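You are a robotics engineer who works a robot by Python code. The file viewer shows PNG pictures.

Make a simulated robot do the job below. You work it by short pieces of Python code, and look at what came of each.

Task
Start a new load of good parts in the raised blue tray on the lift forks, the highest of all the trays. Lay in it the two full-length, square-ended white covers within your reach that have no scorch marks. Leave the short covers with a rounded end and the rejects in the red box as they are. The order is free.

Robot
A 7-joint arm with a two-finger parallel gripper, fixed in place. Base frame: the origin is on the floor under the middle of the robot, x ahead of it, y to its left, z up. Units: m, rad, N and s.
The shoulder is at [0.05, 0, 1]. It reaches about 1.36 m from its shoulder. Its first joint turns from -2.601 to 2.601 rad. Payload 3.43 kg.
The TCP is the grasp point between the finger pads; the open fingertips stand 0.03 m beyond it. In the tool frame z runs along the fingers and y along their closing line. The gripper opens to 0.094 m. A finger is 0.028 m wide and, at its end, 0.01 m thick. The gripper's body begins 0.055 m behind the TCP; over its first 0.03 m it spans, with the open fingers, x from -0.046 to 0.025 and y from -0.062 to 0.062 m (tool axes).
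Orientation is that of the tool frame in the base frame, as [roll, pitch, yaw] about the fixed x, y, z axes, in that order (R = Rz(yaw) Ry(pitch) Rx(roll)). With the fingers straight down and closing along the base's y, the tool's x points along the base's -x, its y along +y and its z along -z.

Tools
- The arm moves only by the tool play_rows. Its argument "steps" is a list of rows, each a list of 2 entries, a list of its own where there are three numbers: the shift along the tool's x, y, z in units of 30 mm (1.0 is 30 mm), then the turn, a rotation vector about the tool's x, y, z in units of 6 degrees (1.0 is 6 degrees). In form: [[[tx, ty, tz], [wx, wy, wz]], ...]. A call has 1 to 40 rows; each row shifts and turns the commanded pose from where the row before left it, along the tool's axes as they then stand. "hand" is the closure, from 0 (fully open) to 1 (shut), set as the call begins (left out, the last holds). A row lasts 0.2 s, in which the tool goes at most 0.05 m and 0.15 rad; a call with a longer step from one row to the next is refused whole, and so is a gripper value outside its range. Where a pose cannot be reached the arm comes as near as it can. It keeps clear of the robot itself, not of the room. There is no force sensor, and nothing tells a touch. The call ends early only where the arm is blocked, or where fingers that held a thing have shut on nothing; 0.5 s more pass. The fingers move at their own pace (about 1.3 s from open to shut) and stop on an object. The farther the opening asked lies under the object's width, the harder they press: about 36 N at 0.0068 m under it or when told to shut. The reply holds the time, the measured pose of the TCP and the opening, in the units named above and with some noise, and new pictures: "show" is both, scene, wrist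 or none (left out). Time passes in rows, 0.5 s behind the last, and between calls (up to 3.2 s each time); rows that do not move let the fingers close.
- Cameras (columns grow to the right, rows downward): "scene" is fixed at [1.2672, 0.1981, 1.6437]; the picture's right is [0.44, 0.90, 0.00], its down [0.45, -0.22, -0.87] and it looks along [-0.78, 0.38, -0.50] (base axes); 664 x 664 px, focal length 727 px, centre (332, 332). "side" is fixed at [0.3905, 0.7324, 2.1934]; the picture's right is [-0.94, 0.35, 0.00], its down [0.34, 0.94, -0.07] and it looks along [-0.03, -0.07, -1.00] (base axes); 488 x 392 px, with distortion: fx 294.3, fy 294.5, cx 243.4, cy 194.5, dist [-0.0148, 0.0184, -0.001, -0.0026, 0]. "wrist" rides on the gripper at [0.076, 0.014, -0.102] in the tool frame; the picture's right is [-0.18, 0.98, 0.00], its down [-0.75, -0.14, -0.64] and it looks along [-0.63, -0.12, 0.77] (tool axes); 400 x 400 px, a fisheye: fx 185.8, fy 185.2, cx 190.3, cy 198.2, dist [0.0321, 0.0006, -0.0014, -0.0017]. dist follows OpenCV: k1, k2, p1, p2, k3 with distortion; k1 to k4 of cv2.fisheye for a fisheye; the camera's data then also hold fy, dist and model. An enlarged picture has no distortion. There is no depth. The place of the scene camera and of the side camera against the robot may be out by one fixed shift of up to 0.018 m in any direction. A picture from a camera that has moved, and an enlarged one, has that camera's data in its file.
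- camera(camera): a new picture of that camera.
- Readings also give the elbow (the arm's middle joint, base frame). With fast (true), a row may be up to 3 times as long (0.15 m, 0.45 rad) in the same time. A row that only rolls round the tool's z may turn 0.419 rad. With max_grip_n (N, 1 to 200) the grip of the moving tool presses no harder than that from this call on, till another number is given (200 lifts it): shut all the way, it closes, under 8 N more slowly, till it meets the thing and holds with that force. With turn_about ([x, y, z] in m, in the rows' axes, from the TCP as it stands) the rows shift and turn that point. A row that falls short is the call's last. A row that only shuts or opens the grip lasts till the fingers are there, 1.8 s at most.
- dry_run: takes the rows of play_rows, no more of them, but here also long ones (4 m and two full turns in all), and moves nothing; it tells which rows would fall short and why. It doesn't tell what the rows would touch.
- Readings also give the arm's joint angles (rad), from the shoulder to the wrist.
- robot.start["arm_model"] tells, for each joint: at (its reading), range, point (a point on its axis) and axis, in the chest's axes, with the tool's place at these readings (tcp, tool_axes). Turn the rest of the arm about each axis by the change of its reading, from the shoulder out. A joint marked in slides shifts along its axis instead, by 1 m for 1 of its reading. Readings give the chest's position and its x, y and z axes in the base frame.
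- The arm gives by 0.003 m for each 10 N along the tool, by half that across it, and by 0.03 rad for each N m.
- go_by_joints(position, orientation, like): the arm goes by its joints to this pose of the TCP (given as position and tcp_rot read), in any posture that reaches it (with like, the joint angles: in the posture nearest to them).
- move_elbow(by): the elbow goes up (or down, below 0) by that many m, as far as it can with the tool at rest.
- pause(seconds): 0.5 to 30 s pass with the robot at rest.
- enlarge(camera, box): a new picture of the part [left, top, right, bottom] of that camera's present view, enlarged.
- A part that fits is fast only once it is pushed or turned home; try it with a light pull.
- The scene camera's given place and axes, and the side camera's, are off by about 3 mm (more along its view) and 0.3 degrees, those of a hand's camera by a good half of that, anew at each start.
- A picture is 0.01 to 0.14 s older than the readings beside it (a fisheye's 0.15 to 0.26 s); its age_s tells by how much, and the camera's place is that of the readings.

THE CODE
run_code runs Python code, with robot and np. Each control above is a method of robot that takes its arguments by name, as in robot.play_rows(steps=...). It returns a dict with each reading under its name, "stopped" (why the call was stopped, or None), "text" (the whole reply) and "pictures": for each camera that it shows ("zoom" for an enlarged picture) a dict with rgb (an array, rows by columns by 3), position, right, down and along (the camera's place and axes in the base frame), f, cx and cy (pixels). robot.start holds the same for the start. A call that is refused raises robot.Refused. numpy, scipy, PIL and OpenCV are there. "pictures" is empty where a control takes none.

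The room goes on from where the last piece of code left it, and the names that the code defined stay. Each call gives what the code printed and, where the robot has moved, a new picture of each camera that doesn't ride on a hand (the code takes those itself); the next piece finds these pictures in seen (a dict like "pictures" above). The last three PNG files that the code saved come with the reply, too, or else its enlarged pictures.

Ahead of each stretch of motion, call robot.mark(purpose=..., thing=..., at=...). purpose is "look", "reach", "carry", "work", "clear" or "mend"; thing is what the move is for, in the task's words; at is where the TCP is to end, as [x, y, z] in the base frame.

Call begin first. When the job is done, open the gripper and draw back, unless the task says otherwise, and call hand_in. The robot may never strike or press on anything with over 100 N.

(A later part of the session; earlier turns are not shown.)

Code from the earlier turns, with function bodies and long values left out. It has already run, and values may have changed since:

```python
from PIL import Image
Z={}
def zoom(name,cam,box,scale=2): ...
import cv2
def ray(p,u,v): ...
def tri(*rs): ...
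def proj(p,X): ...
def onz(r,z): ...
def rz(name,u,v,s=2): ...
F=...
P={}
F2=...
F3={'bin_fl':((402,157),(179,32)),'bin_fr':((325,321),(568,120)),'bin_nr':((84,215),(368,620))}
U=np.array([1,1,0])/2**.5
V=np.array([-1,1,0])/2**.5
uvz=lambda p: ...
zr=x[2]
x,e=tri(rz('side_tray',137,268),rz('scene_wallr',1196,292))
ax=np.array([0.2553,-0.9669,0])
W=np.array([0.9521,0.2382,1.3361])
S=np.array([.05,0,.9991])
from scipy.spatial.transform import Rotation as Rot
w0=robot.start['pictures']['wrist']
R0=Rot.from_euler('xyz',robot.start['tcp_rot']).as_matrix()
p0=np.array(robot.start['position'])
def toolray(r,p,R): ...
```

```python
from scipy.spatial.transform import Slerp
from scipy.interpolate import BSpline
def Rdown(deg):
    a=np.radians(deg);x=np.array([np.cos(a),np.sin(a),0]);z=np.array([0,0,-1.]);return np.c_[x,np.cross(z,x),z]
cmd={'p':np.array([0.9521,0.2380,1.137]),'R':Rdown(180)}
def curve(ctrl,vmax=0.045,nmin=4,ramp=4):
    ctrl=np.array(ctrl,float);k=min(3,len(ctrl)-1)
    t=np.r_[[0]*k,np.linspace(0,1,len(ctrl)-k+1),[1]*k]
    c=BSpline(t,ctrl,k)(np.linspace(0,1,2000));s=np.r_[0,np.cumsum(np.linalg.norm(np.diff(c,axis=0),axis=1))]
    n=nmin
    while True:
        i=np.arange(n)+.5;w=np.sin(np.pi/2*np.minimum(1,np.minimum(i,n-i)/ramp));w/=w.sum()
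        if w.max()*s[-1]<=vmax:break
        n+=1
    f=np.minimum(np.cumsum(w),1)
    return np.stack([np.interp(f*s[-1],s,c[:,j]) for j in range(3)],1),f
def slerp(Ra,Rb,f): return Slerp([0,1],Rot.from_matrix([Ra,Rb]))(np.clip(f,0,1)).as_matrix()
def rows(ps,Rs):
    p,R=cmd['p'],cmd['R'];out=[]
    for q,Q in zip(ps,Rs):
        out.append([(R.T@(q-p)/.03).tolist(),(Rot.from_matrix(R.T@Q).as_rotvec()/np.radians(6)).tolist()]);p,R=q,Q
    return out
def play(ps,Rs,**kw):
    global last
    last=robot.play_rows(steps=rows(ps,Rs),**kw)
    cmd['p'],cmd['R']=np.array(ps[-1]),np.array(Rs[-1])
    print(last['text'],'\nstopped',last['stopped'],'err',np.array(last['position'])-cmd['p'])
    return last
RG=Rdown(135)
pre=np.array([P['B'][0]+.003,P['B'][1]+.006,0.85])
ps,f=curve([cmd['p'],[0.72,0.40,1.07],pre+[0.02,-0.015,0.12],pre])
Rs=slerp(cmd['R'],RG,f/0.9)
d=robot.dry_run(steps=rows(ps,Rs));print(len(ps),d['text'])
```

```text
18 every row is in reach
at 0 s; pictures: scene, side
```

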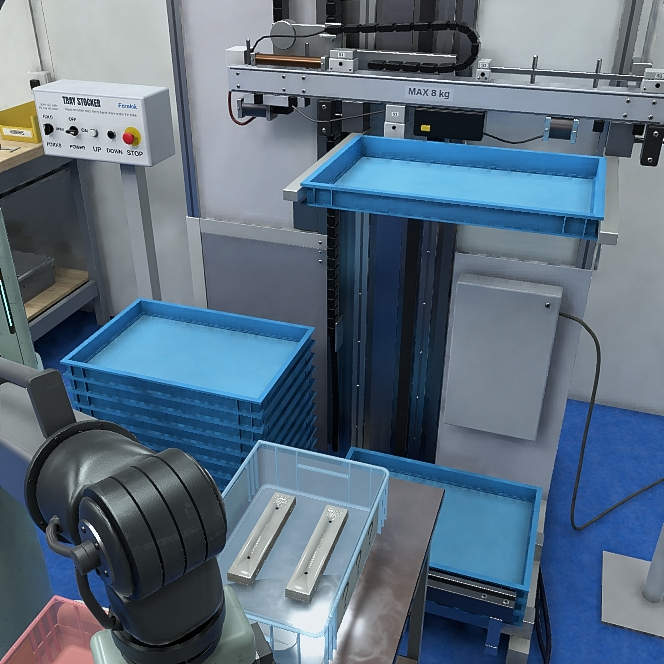

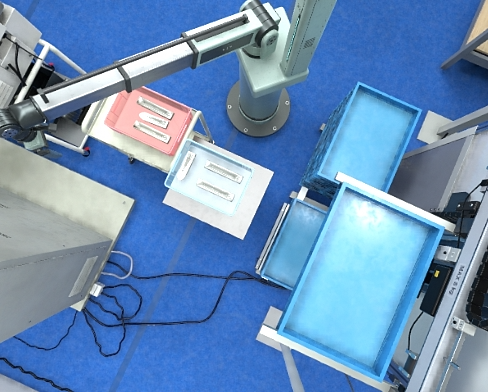

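```python
robot.mark(purpose='reach',thing='first full-length white cover',at=pre.tolist())
r=play(ps,Rs,hand=0.3)
w=robot.camera(camera='wrist');Z['w1']=w['pictures']['wrist'];print({a:b for a,b in Z['w1'].items() if a!='rgb'})
Image.fromarray(Z['w1']['rgb']).resize((800,800),Image.LANCZOS).save('w1.png')
pp=proj(Z['w1'],[P[k] for k in F]);print(pp)
lo=pp.min(0)-15;hi=pp.max(0)+15
zoom('w1z','wrist',[max(0,int(lo[0])),max(0,int(lo[1])),int(hi[0]),int(hi[1])],scale=3)
```

```text
time_s: 4.1
position: [0.481, 0.5697, 0.8491]
tcp_rot: [3.139, 0.003, 2.36]
grip_width: 0.0663
joint angles: [-0.923, 1.641, 0.108, 0.108, -0.003, -1.639, 1.707]
elbow: [0.4222, 0.4858, 1.0444]
joints allow a turn about the tool's z of: [1.222, -4.712]
chest position: [-0.0, -0.0, 0.9991]
chest axes: [[1.0, 0.0, 0.0], [0.0, 1.0, 0.0], [0.0, 0.0, 1.0]] 
stopped None err [-0.      0.0017 -0.0009]
{'position': array([0.4364, 0.6331, 0.9515]), 'right': array([0.8242, 0.5663, 0.0016]), 'down': array([ 0.4324, -0.6311,  0.6441]), 'along': array([ 0.3658, -0.5302, -0.7649]), 'f': 185.8, 'cx': 190.3, 'cy': 198.2, 'fy': 185.2, 'dist': array([ 0.0321,  0.0006, -0.0014, -0.0017]), 'model': 'fisheye', 'age_s': 0.179}
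[[127.6694 187.175 ]
 [ 95.22   110.3049]
 [193.612  175.8501]
 [174.5037  87.6697]
 [125.9161 206.4696]
 [147.997  204.3022]
 [ 98.9328  75.2993]
 [ 72.4577  87.275 ]
 [185.2665 198.2829]
 [210.9769 195.132 ]
 [185.5078  50.2752]
 [149.2174  58.4601]]
w1z 239.7 318.2 364.5 (400, 400, 3)
at 4 s; pictures: scene, side, w1.png, w1z.png
```

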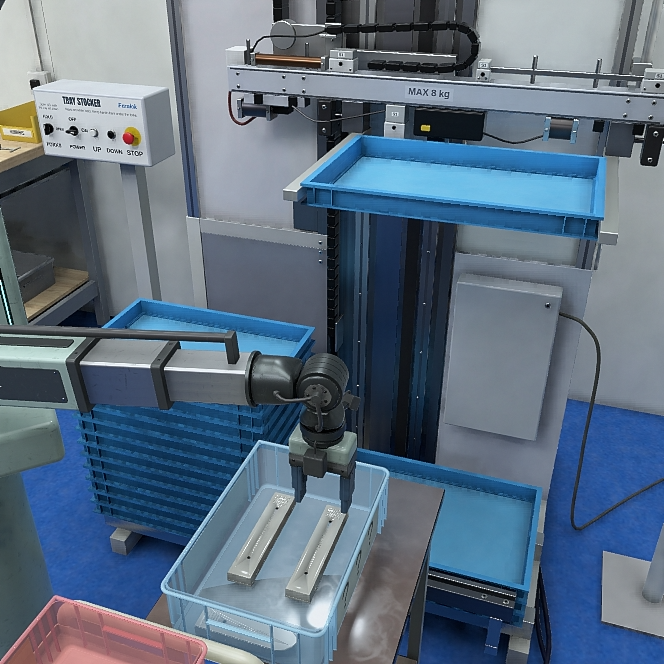

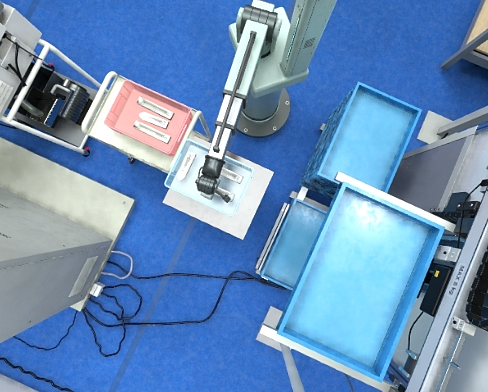

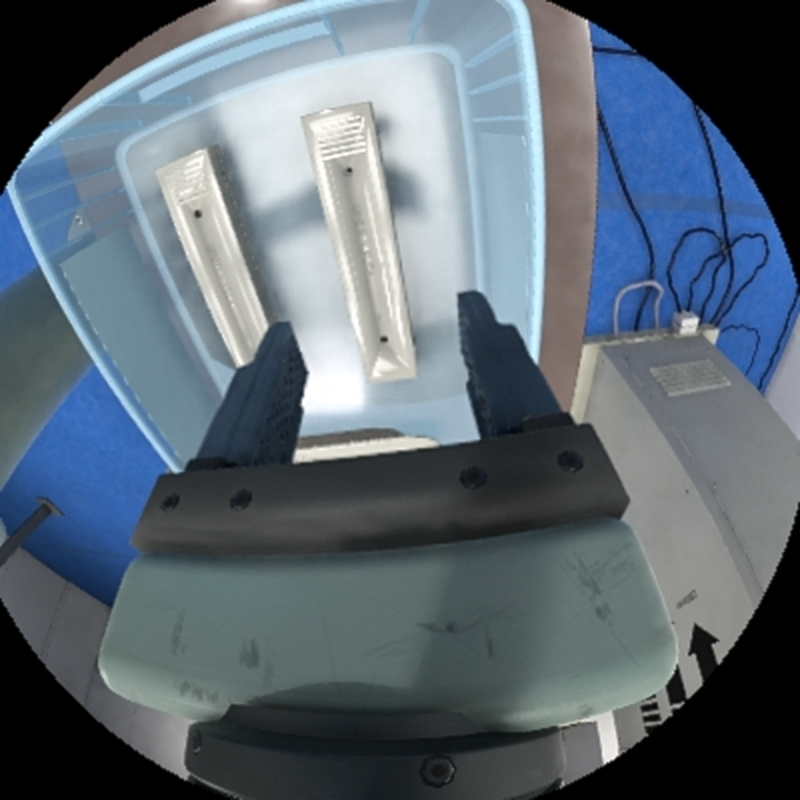

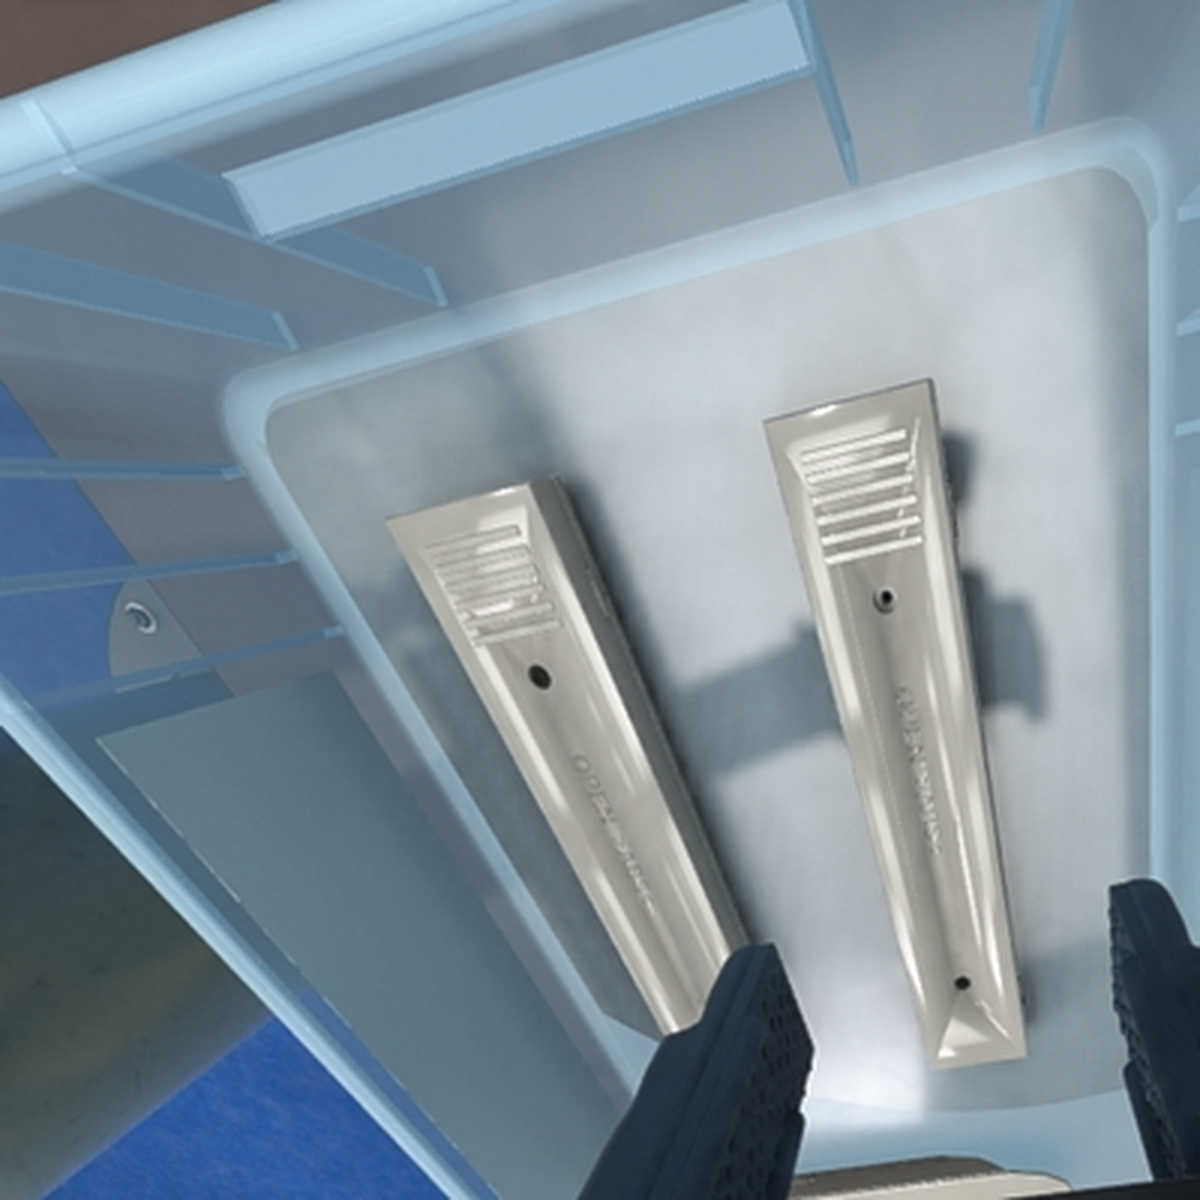

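```python
print({a:b for a,b in Z['w1z'].items() if a!='rgb'})
obs={'A_h2':(540,677),'B_h2':(884,601),'B_h1':(962,983),'A_c4':(386,519),'A_c3':(528,484),'B_c4':(764,422),'B_c3':(929,380),'B_c1':(934,1068),'B_c2':(1026,1057)}
rs=[]
for k,uv in obs.items():
    o,d=rz('w1z',*uv,s=3);q=P[k].copy();q[2]=0.736;rs.append((o-q,d))
off,e=tri(*rs);print(off,np.round(e,4))
# average the readings (noise)
rd=[robot.camera(camera='wrist') for _ in range(6)]
print(rd[0].keys())
print(np.array([x['pictures']['wrist']['position'] for x in rd]))
zoom('scene_g','scene',[260,400,390,530])
zoom('side_g','side',[172,150,253,215])
```

```text
{'position': array([0.4364, 0.6331, 0.9515]), 'right': array([0.8242, 0.5663, 0.0016]), 'down': array([ 0.4324, -0.6311,  0.6441]), 'along': array([ 0.3658, -0.5302, -0.7649]), 'f': 239.7, 'cx': 318.2, 'cy': 364.5, 'age_s': 0.179}
[-0.002  -0.0002 -0.0156] [0.0002 0.0002 0.0006 0.0006 0.0001 0.0001 0.0006 0.0008 0.001 ]
dict_keys(['stopped', 'text', 'taken', 'pictures'])
[[0.4364 0.6331 0.9515]
 [0.4364 0.6331 0.9515]
 [0.4364 0.6331 0.9515]
 [0.4364 0.6331 0.9515]
 [0.4364 0.6331 0.9515]
 [0.4364 0.6331 0.9515]]
scene_g 3715.1 367.8 -347.3 (664, 664, 3)
side_g 1774.4 430.0 267.9 (392, 488, 3)
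at 4 s; pictures: scene_g.png, side_g.png
```

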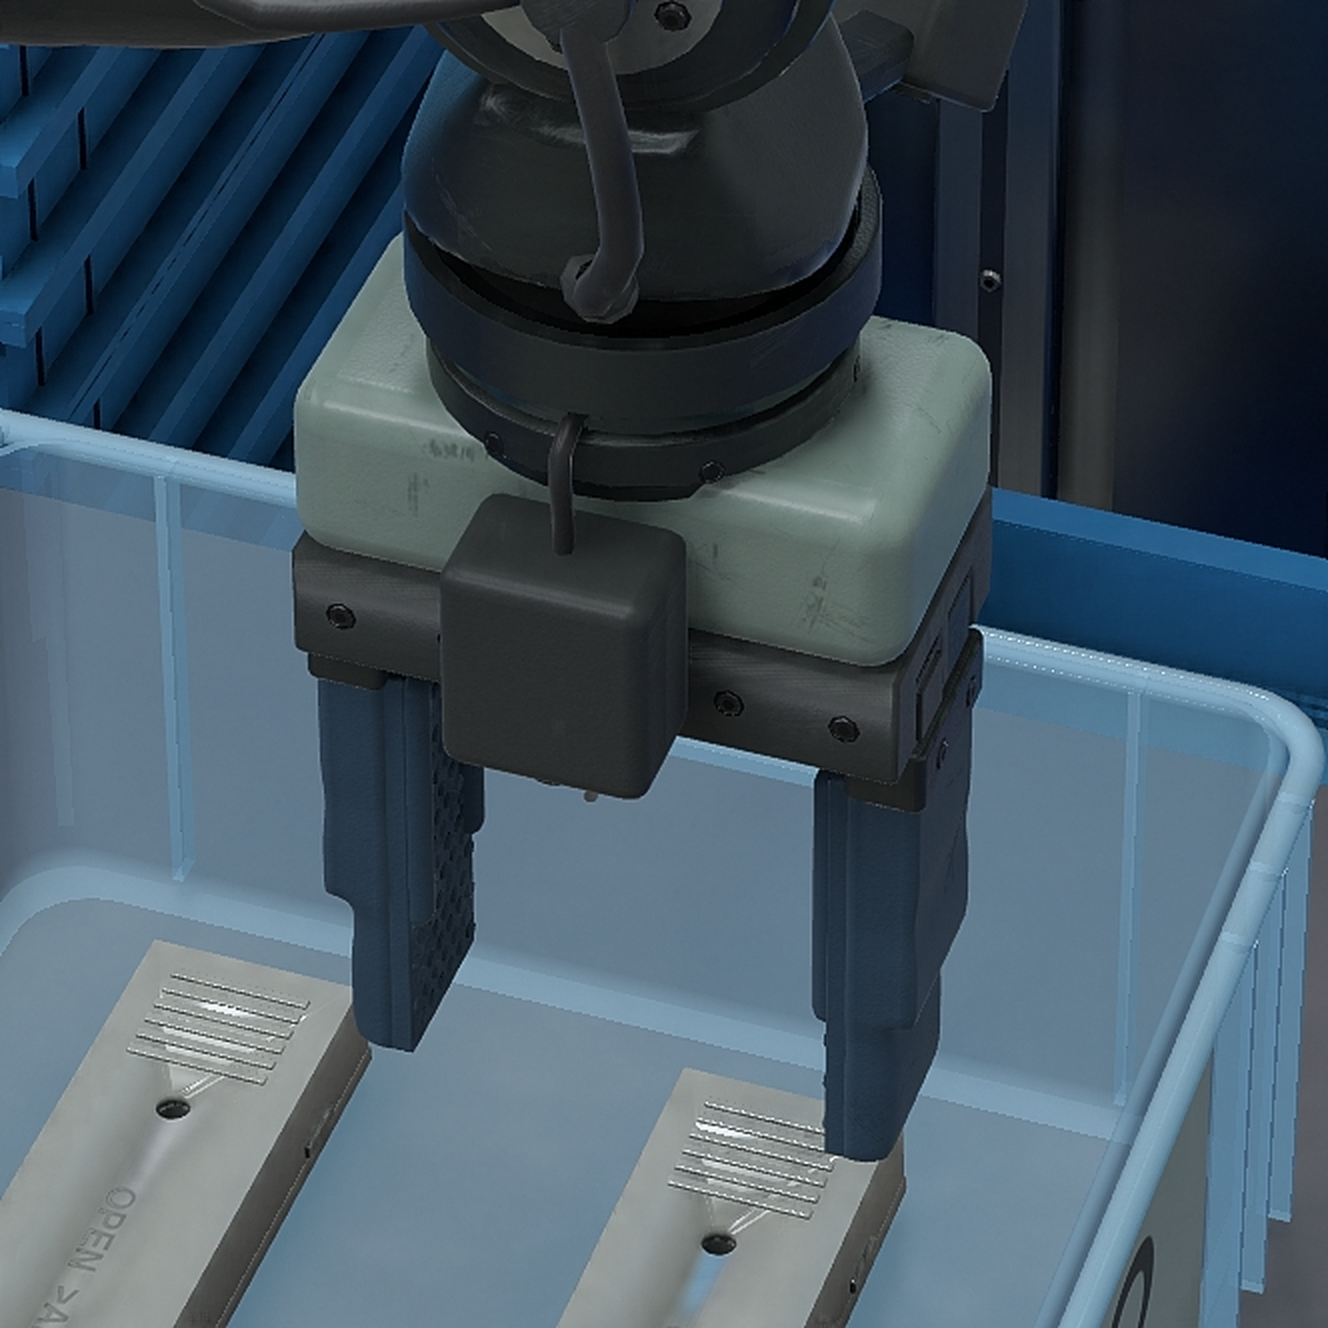

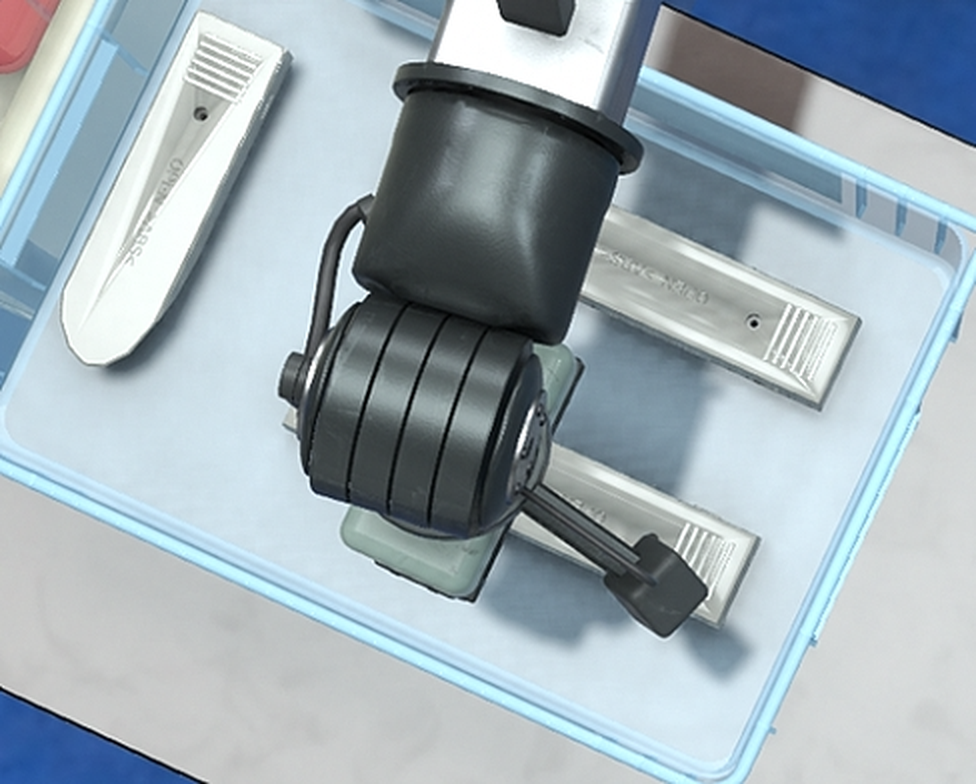

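```python
pm=np.array(last['position'])
for o_ in (np.zeros(3),off):
    tips=[pm+RG@np.array([-.014,s*.033,.03])-o_ for s in (-1,1)]+[pm+RG@np.array([-.025,s*.048,-.055])-o_ for s in (-1,1)]
    print(proj(Z['scene_g'],tips)*2+.5)
print('obs (413,1051),(827,1151),(297,648),(897,782)')
print(proj(Z['side_g'],[pm+RG@np.array([.025,.048,-.055])-off])*2+.5,'obs (474,600)')
T0=P['T_nl']+off;print('tray corner',T0,'floor',P['Tfloor_fl']+off,P['Tfloor_fr']+off)
zoom('scene_t1','scene',[285,130,396,241])
zoom('scene_t2','scene',[520,135,631,246])
zoom('side_t1','side',[385,195,466,260])
```

```text
[[ 408.9613 1121.0133]
 [ 809.8667 1218.4828]
 [ 276.9432  725.0841]
 [ 886.5818  864.3827]]
[[ 413.3775 1053.7324]
 [ 817.6035 1150.9042]
 [ 280.45    651.6408]
 [ 895.3703  790.3108]]
obs (413,1051),(827,1151),(297,648),(897,782)
[[469.9841 613.0705]] obs (474,600)
tray corner [0.0274 0.7417 1.1827] floor [-0.211   1.0074  1.1386] [0.1521 1.3729 1.136 ]
scene_t1 4351.0 281.2 1208.4 (664, 664, 3)
scene_t2 4351.0 -1124.6 1178.5 (664, 664, 3)
side_t1 1751.3 -848.2 -2.7 (392, 488, 3)
at 4 s; pictures: scene_t1.png, scene_t2.png, side_t1.png
```

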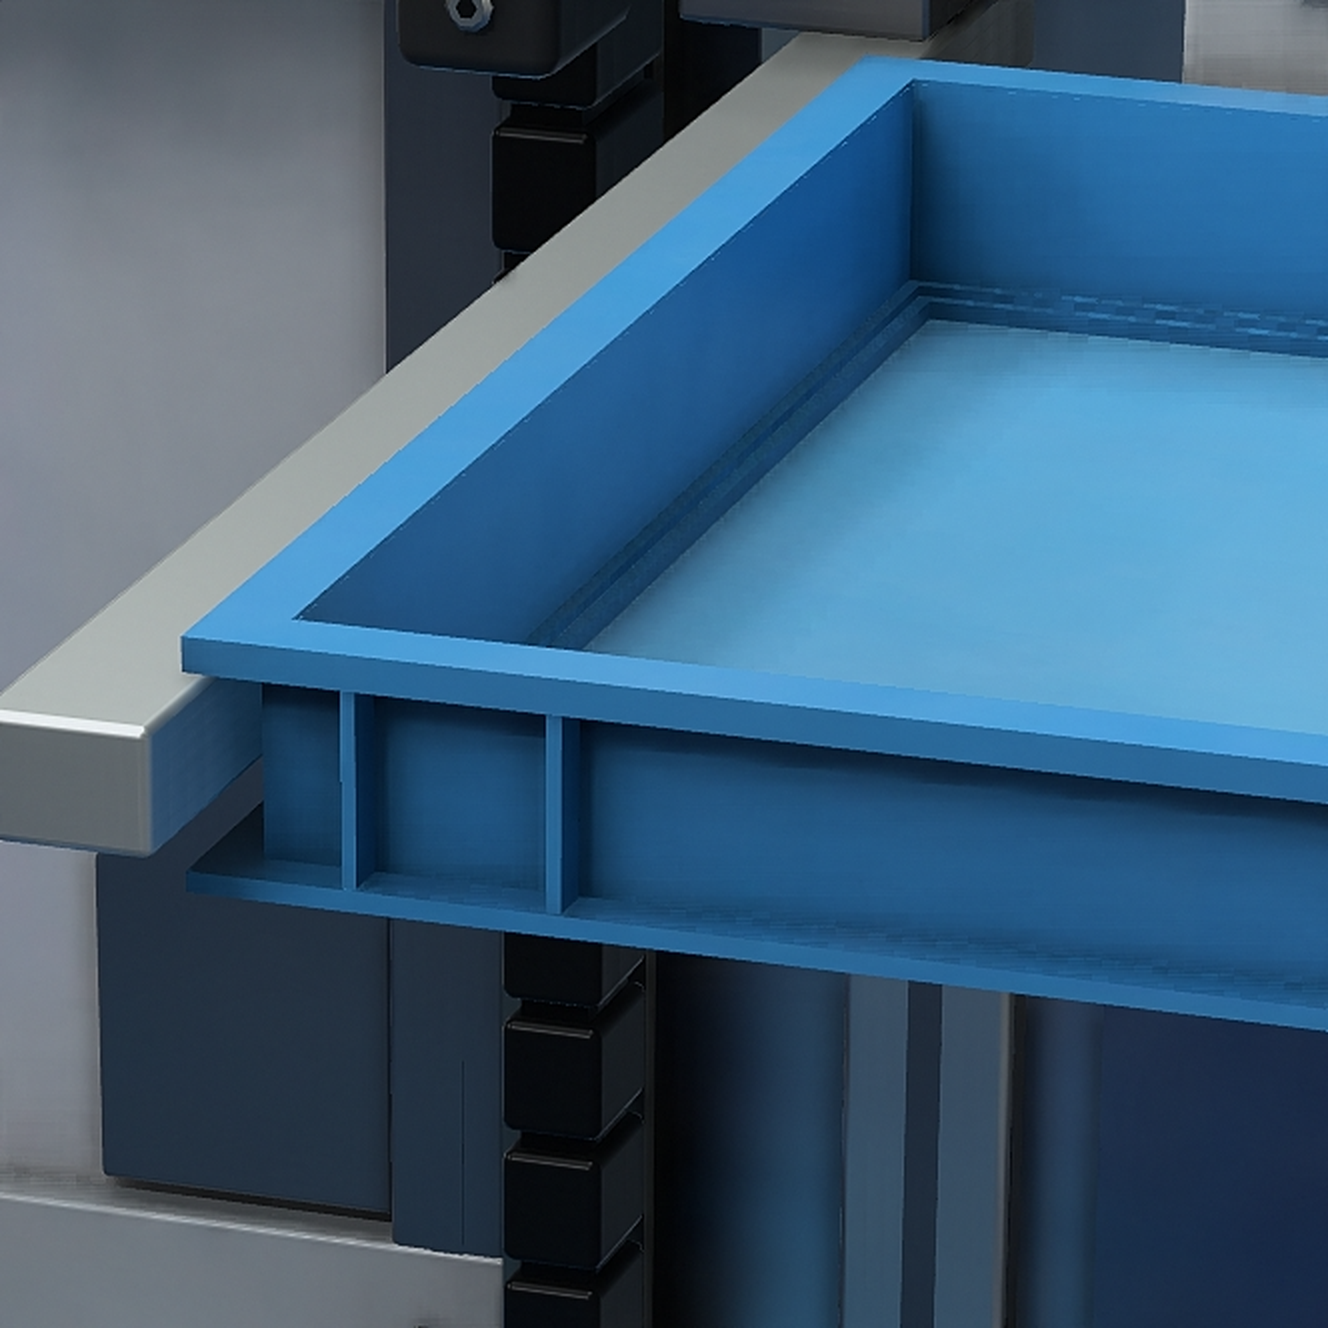

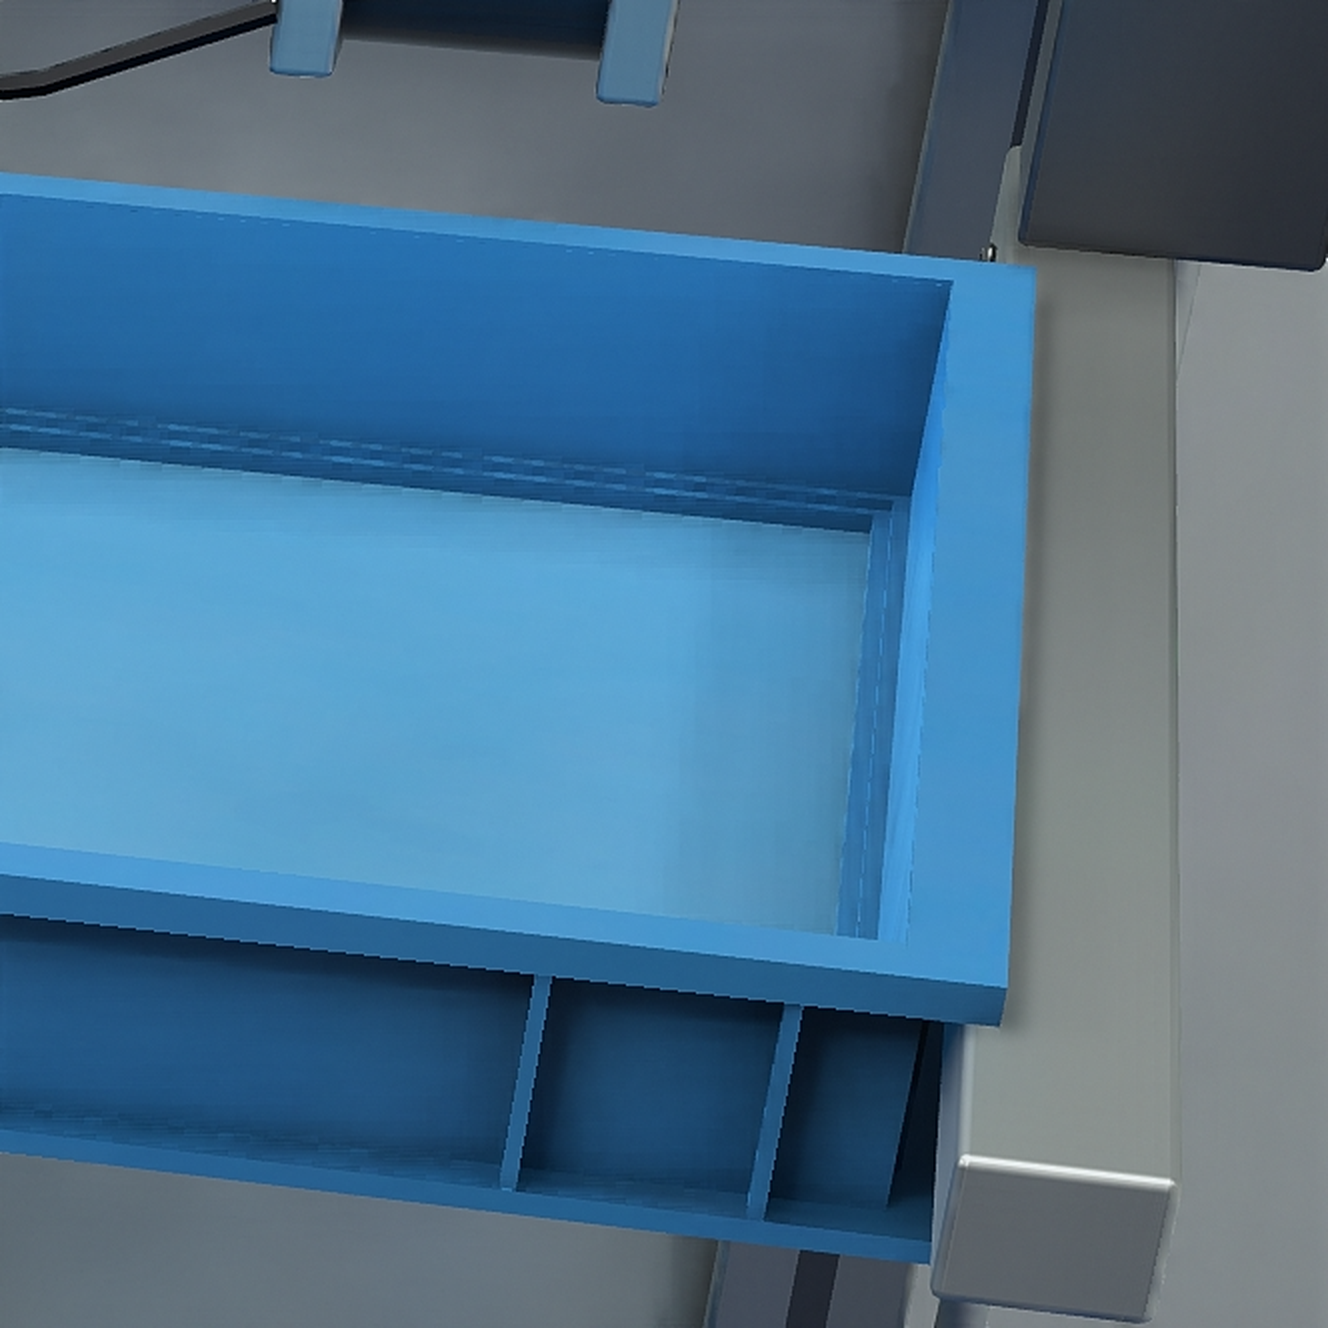

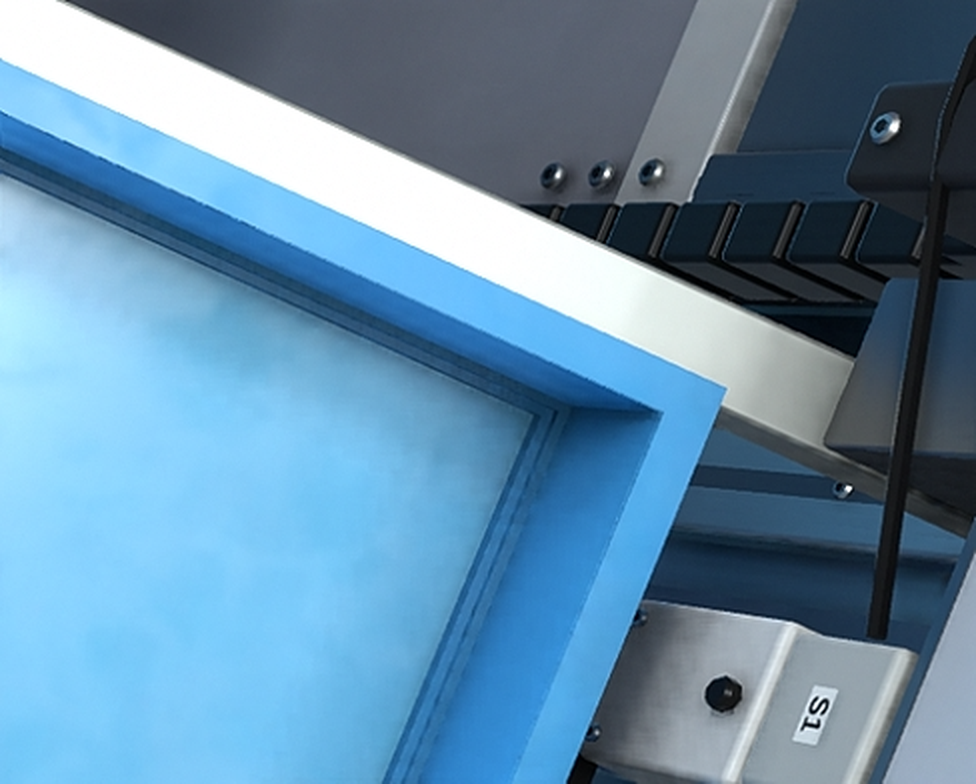

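```python
for a,b in (((534,414),(929,319)),((727,389),(868,55)),((662,412),(914,80))):
    x,e=tri(rz('side_t1',*a),rz('scene_t1',*b));print(x+off,e)
gB=np.array([*(P['B']+off)[:2],0.7352]);gA=np.array([*(P['A']+off)[:2],0.7352])
print(gA,gB)
robot.mark(purpose='reach',thing='first full-length white cover',at=gB.tolist())
ps,f=curve([cmd['p'],gB+[0,0,.06],gB],vmax=0.032,ramp=3)
r=play(ps,[RG]*len(ps),show='wrist')
Image.fromarray(r['pictures']['wrist']['rgb']).resize((800,800),Image.LANCZOS).save('w2.png')
if r['stopped'] is None and np.linalg.norm(np.array(r['position'])-gB)<0.004:
    r=play([gB],[RG],hand=1.0,max_grip_n=25,show='wrist')
    Image.fromarray(r['pictures']['wrist']['rgb']).resize((800,800),Image.LANCZOS).save('w3.png')
zoom('scene_g2','scene',[250,480,380,610],scale=1);
```

```text
[-0.2121  1.0058  1.1368] [np.float64(0.0023361917599186966), np.float64(0.002336191759918611)]
[-0.2401  1.0064  1.1818] [np.float64(0.0022721843579894528), np.float64(0.0022721843579892303)]
[-0.2205  1.006   1.1816] [np.float64(0.00225847365814868), np.float64(0.0022584736581487404)]
[0.4057 0.4913 0.7352] [0.476  0.5617 0.7352]
time_s: 5.6
position: [0.4755, 0.5632, 0.7509]
tcp_rot: [-3.118, 0.002, 2.356]
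grip_width: 0.0658
joint angles: [-0.922, 1.501, 0.106, 0.106, 0.002, -1.525, 1.705]
elbow: [0.4185, 0.4895, 0.9598]
joints allow a turn about the tool's z of: [1.222, -4.712]
chest position: [-0.0004, -0.0005, 0.9991]
chest axes: [[1.0, 0.0, 0.0005], [0.0, 1.0, 0.0006], [-0.0005, -0.0006, 1.0]] 
stopped None err [-0.0005  0.0015  0.0157]
scene_g2 3715.1 418.8 -755.9 (664, 664, 3)
at 6 s; pictures: scene, side, w2.png, scene_g2.png
```

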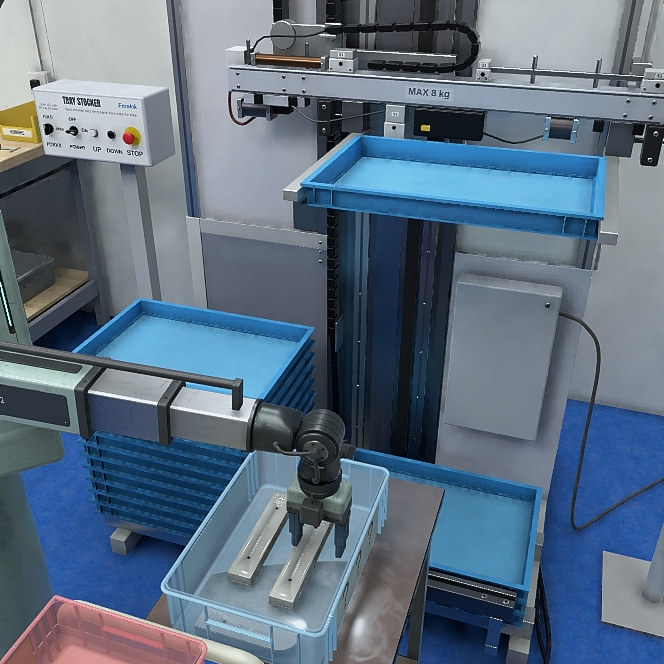

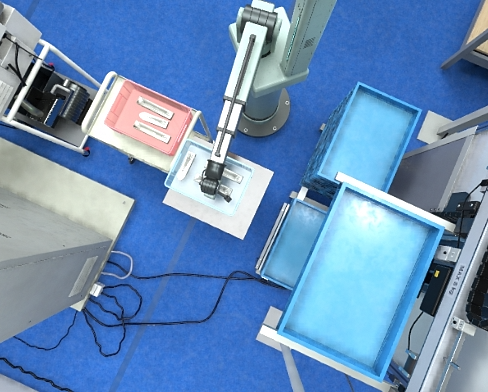

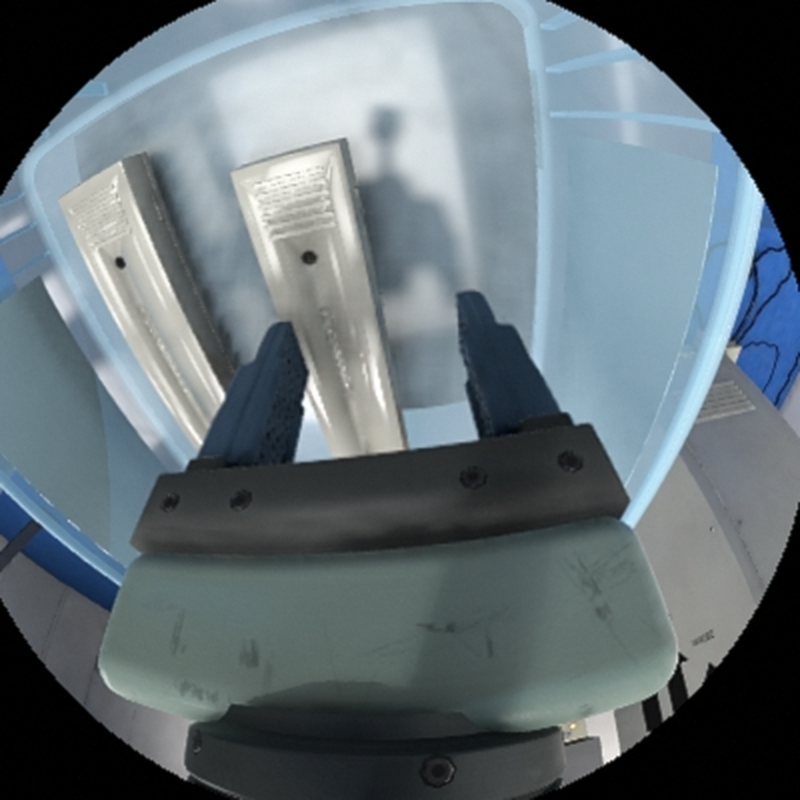

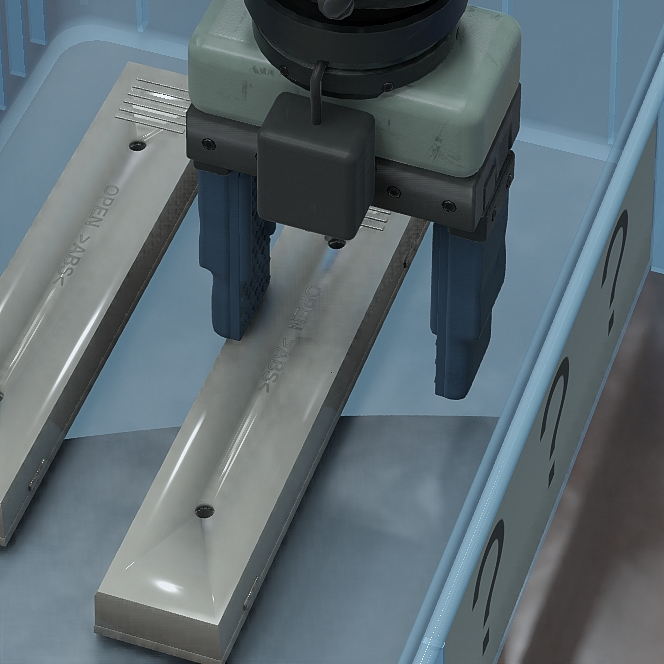

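```python
Z['w2']=r['pictures']['wrist']
zt=0.7204
for nm,uv in (('h1',(204,511)),('h2',(337,242)),('c1',(97,591)),('c2',(219,624))):
    x=onz(rz('scene_g2',*uv,s=1),0.7359)+off;print('scene',nm,x,uvz(x))
for nm,uv in (('old h1',(847,917)),('old h2',(1085,411)),('A h2',(560,280))):
    x=onz(rz('scene_cov',*uv),0.7359)+off;print('scene',nm,x,uvz(x))
x=onz(rz('scene_g2',137,146,s=1),0.7359)+off;print('A h2 now',x,uvz(x))
for nm,uv in (('h2',(309,258)),('c4',(231,172)),('c3',(340,140)),('A h2',(120,263))):
    x=onz(rz('w2',*uv),zt);print('wrist',nm,x,uvz(x))
print(uvz(gB))
zoom('w2z','wrist',[100,55,250,235],scale=2)
zoom('side_g2','side',[172,150,253,215]);
```

```text
scene h1 [0.5203 0.4924 0.7203] [ 0.7161 -0.0197  0.7203]
scene h2 [0.4359 0.5775 0.7203] [0.7166 0.1001 0.7203]
scene c1 [0.5339 0.4515 0.7203] [ 0.6968 -0.0583  0.7203]
scene c2 [0.5613 0.4795 0.7203] [ 0.736  -0.0578  0.7203]
scene old h1 [0.519  0.5209 0.7203] [0.7353 0.0013 0.7203]
scene old h2 [0.4347 0.6052 0.7203] [0.7353 0.1205 0.7203]
scene A h2 [0.3639 0.5352 0.7203] [0.6357 0.1211 0.7203]
A h2 now [0.3643 0.5349 0.7203] [0.6358 0.1207 0.7203]
wrist h2 [0.4341 0.5751 0.7204] [0.7136 0.0997 0.7204]
wrist c4 [0.3936 0.5892 0.7204] [0.695  0.1383 0.7204]
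wrist c3 [0.4211 0.6173 0.7204] [0.7343 0.1387 0.7204]
wrist A h2 [0.3614 0.5323 0.7204] [0.6319 0.1208 0.7204]
[0.7338 0.0606 0.7352]
w2z 316.1 238.9 331.2 (400, 400, 3)
side_g2 1774.4 430.0 267.9 (392, 488, 3)
at 6 s; pictures: w2z.png, side_g2.png
```

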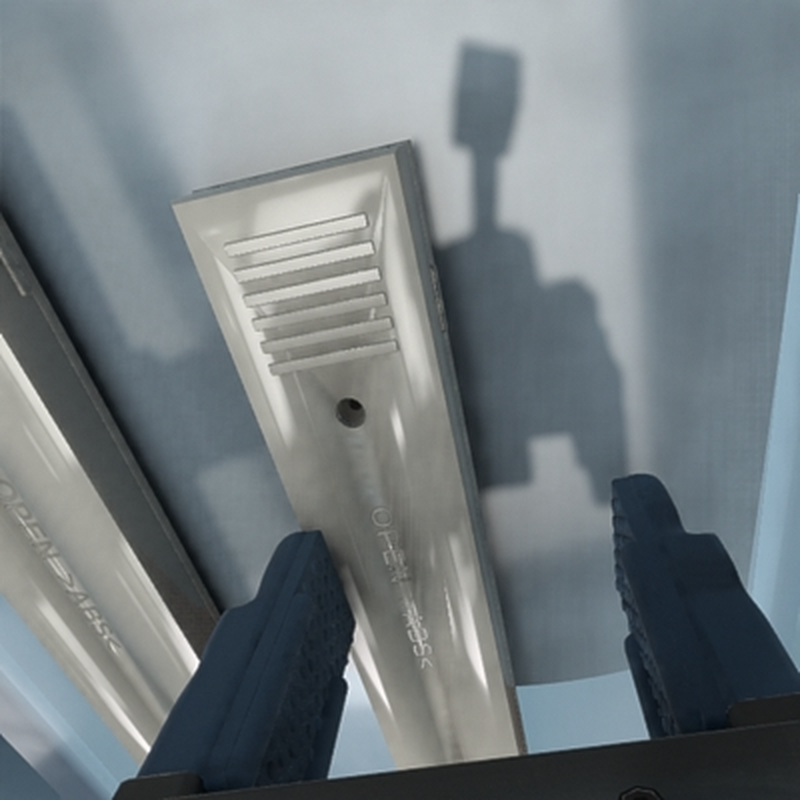

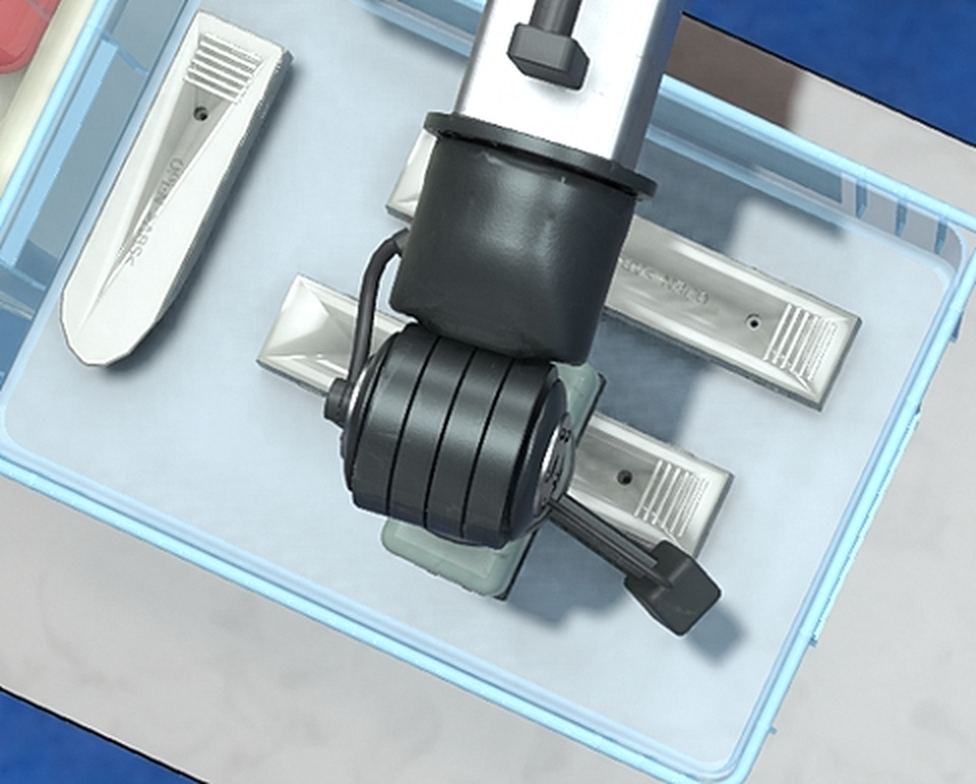

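```python
gB=0.7146*U+0.0398*V+np.array([0,0,0.7355])
hov=gB+[0,0,0.031]
robot.mark(purpose='mend',thing='first full-length white cover',at=hov.tolist())
p0_=cmd['p'].copy()
ps=[p0_+[0,0,.016],p0_+[0,0,.028],(p0_+gB)/2+[0,0,.033],hov]
r=play(ps,[RG]*4,show='wrist')
Z['w3']=r['pictures']['wrist']
def overlay(name,pic,c,zt,s=2,ang=135):
    a=np.radians(ang);v=np.array([np.cos(a),np.sin(a),0]);u=np.array([v[1],-v[0],0])
    c=np.array([c[0],c[1],zt])
    im=cv2.resize(pic['rgb'],None,fx=s,fy=s,interpolation=cv2.INTER_CUBIC)
    pts=[c+i*.0197*u+j*v for i in (-1,1) for j in np.linspace(-.0984,.0984,9)]+[c+.06*v,c-.06*v]
    for q in proj(pic,pts): cv2.circle(im,tuple(np.round((q+.5)*s-.5).astype(int).tolist()),2,(255,0,0),-1)
    Image.fromarray(im).save(name+'.png')
overlay('w3',Z['w3'],gB,zt)
```

```text
time_s: 6.9
position: [0.4777, 0.5348, 0.7669]
tcp_rot: [3.141, 0.002, 2.358]
grip_width: 0.0661
joint angles: [-0.897, 1.522, 0.093, 0.093, -0.003, -1.52, 1.681]
elbow: [0.415, 0.4551, 0.9695]
joints allow a turn about the tool's z of: [1.222, -4.538]
chest position: [-0.0, -0.0, 0.9991]
chest axes: [[1.0, 0.0, 0.0], [0.0, 1.0, 0.0], [0.0, 0.0, 1.0]] 
stopped None err [0.0005 0.0014 0.0004]
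at 7 s; pictures: scene, side, w3.png
```

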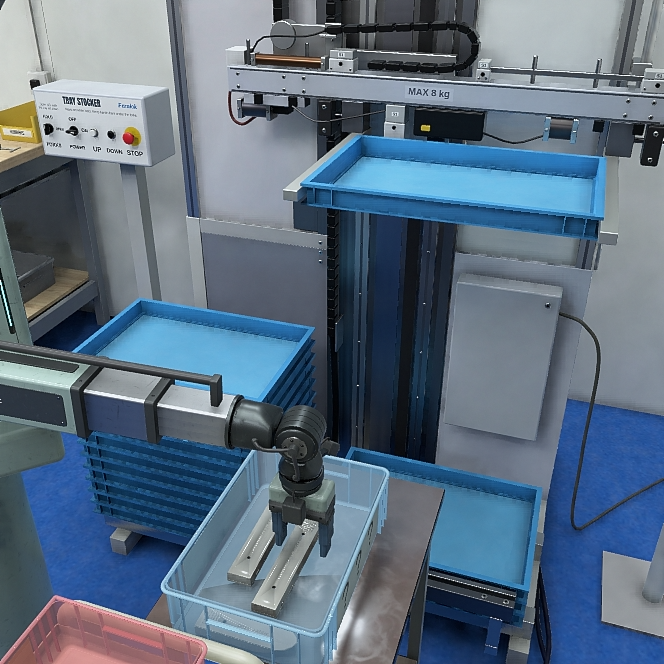

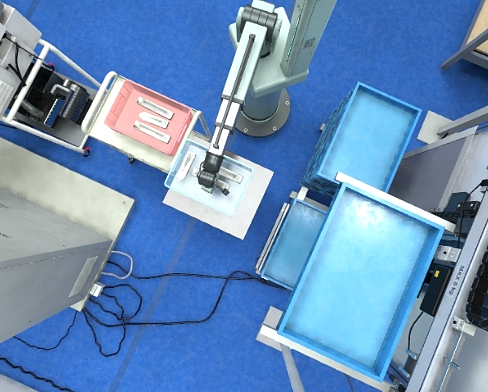

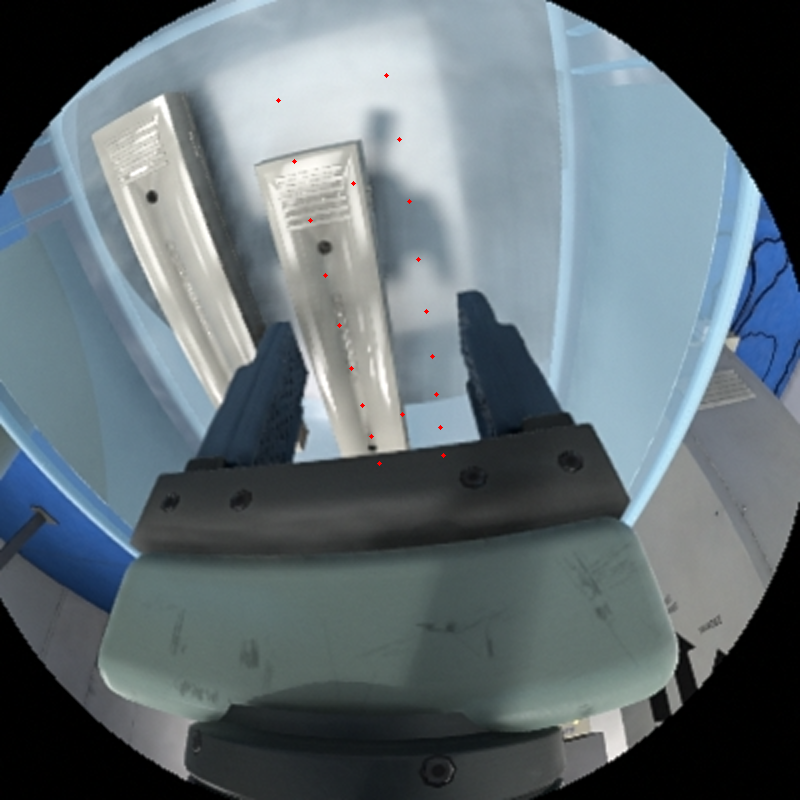

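```python
zoom('scene_g3','scene',[215,490,355,630],scale=2)
zoom('w3z','wrist',[100,55,250,235],scale=2)
zoom('side_g3','side',[172,150,253,215]);
```

```text
scene_g3 3449.7 554.9 -749.4 (664, 664, 3)
w3z 316.1 238.9 331.2 (400, 400, 3)
side_g3 1774.4 430.0 267.9 (392, 488, 3)
at 7 s; pictures: scene_g3.png, w3z.png, side_g3.png
```

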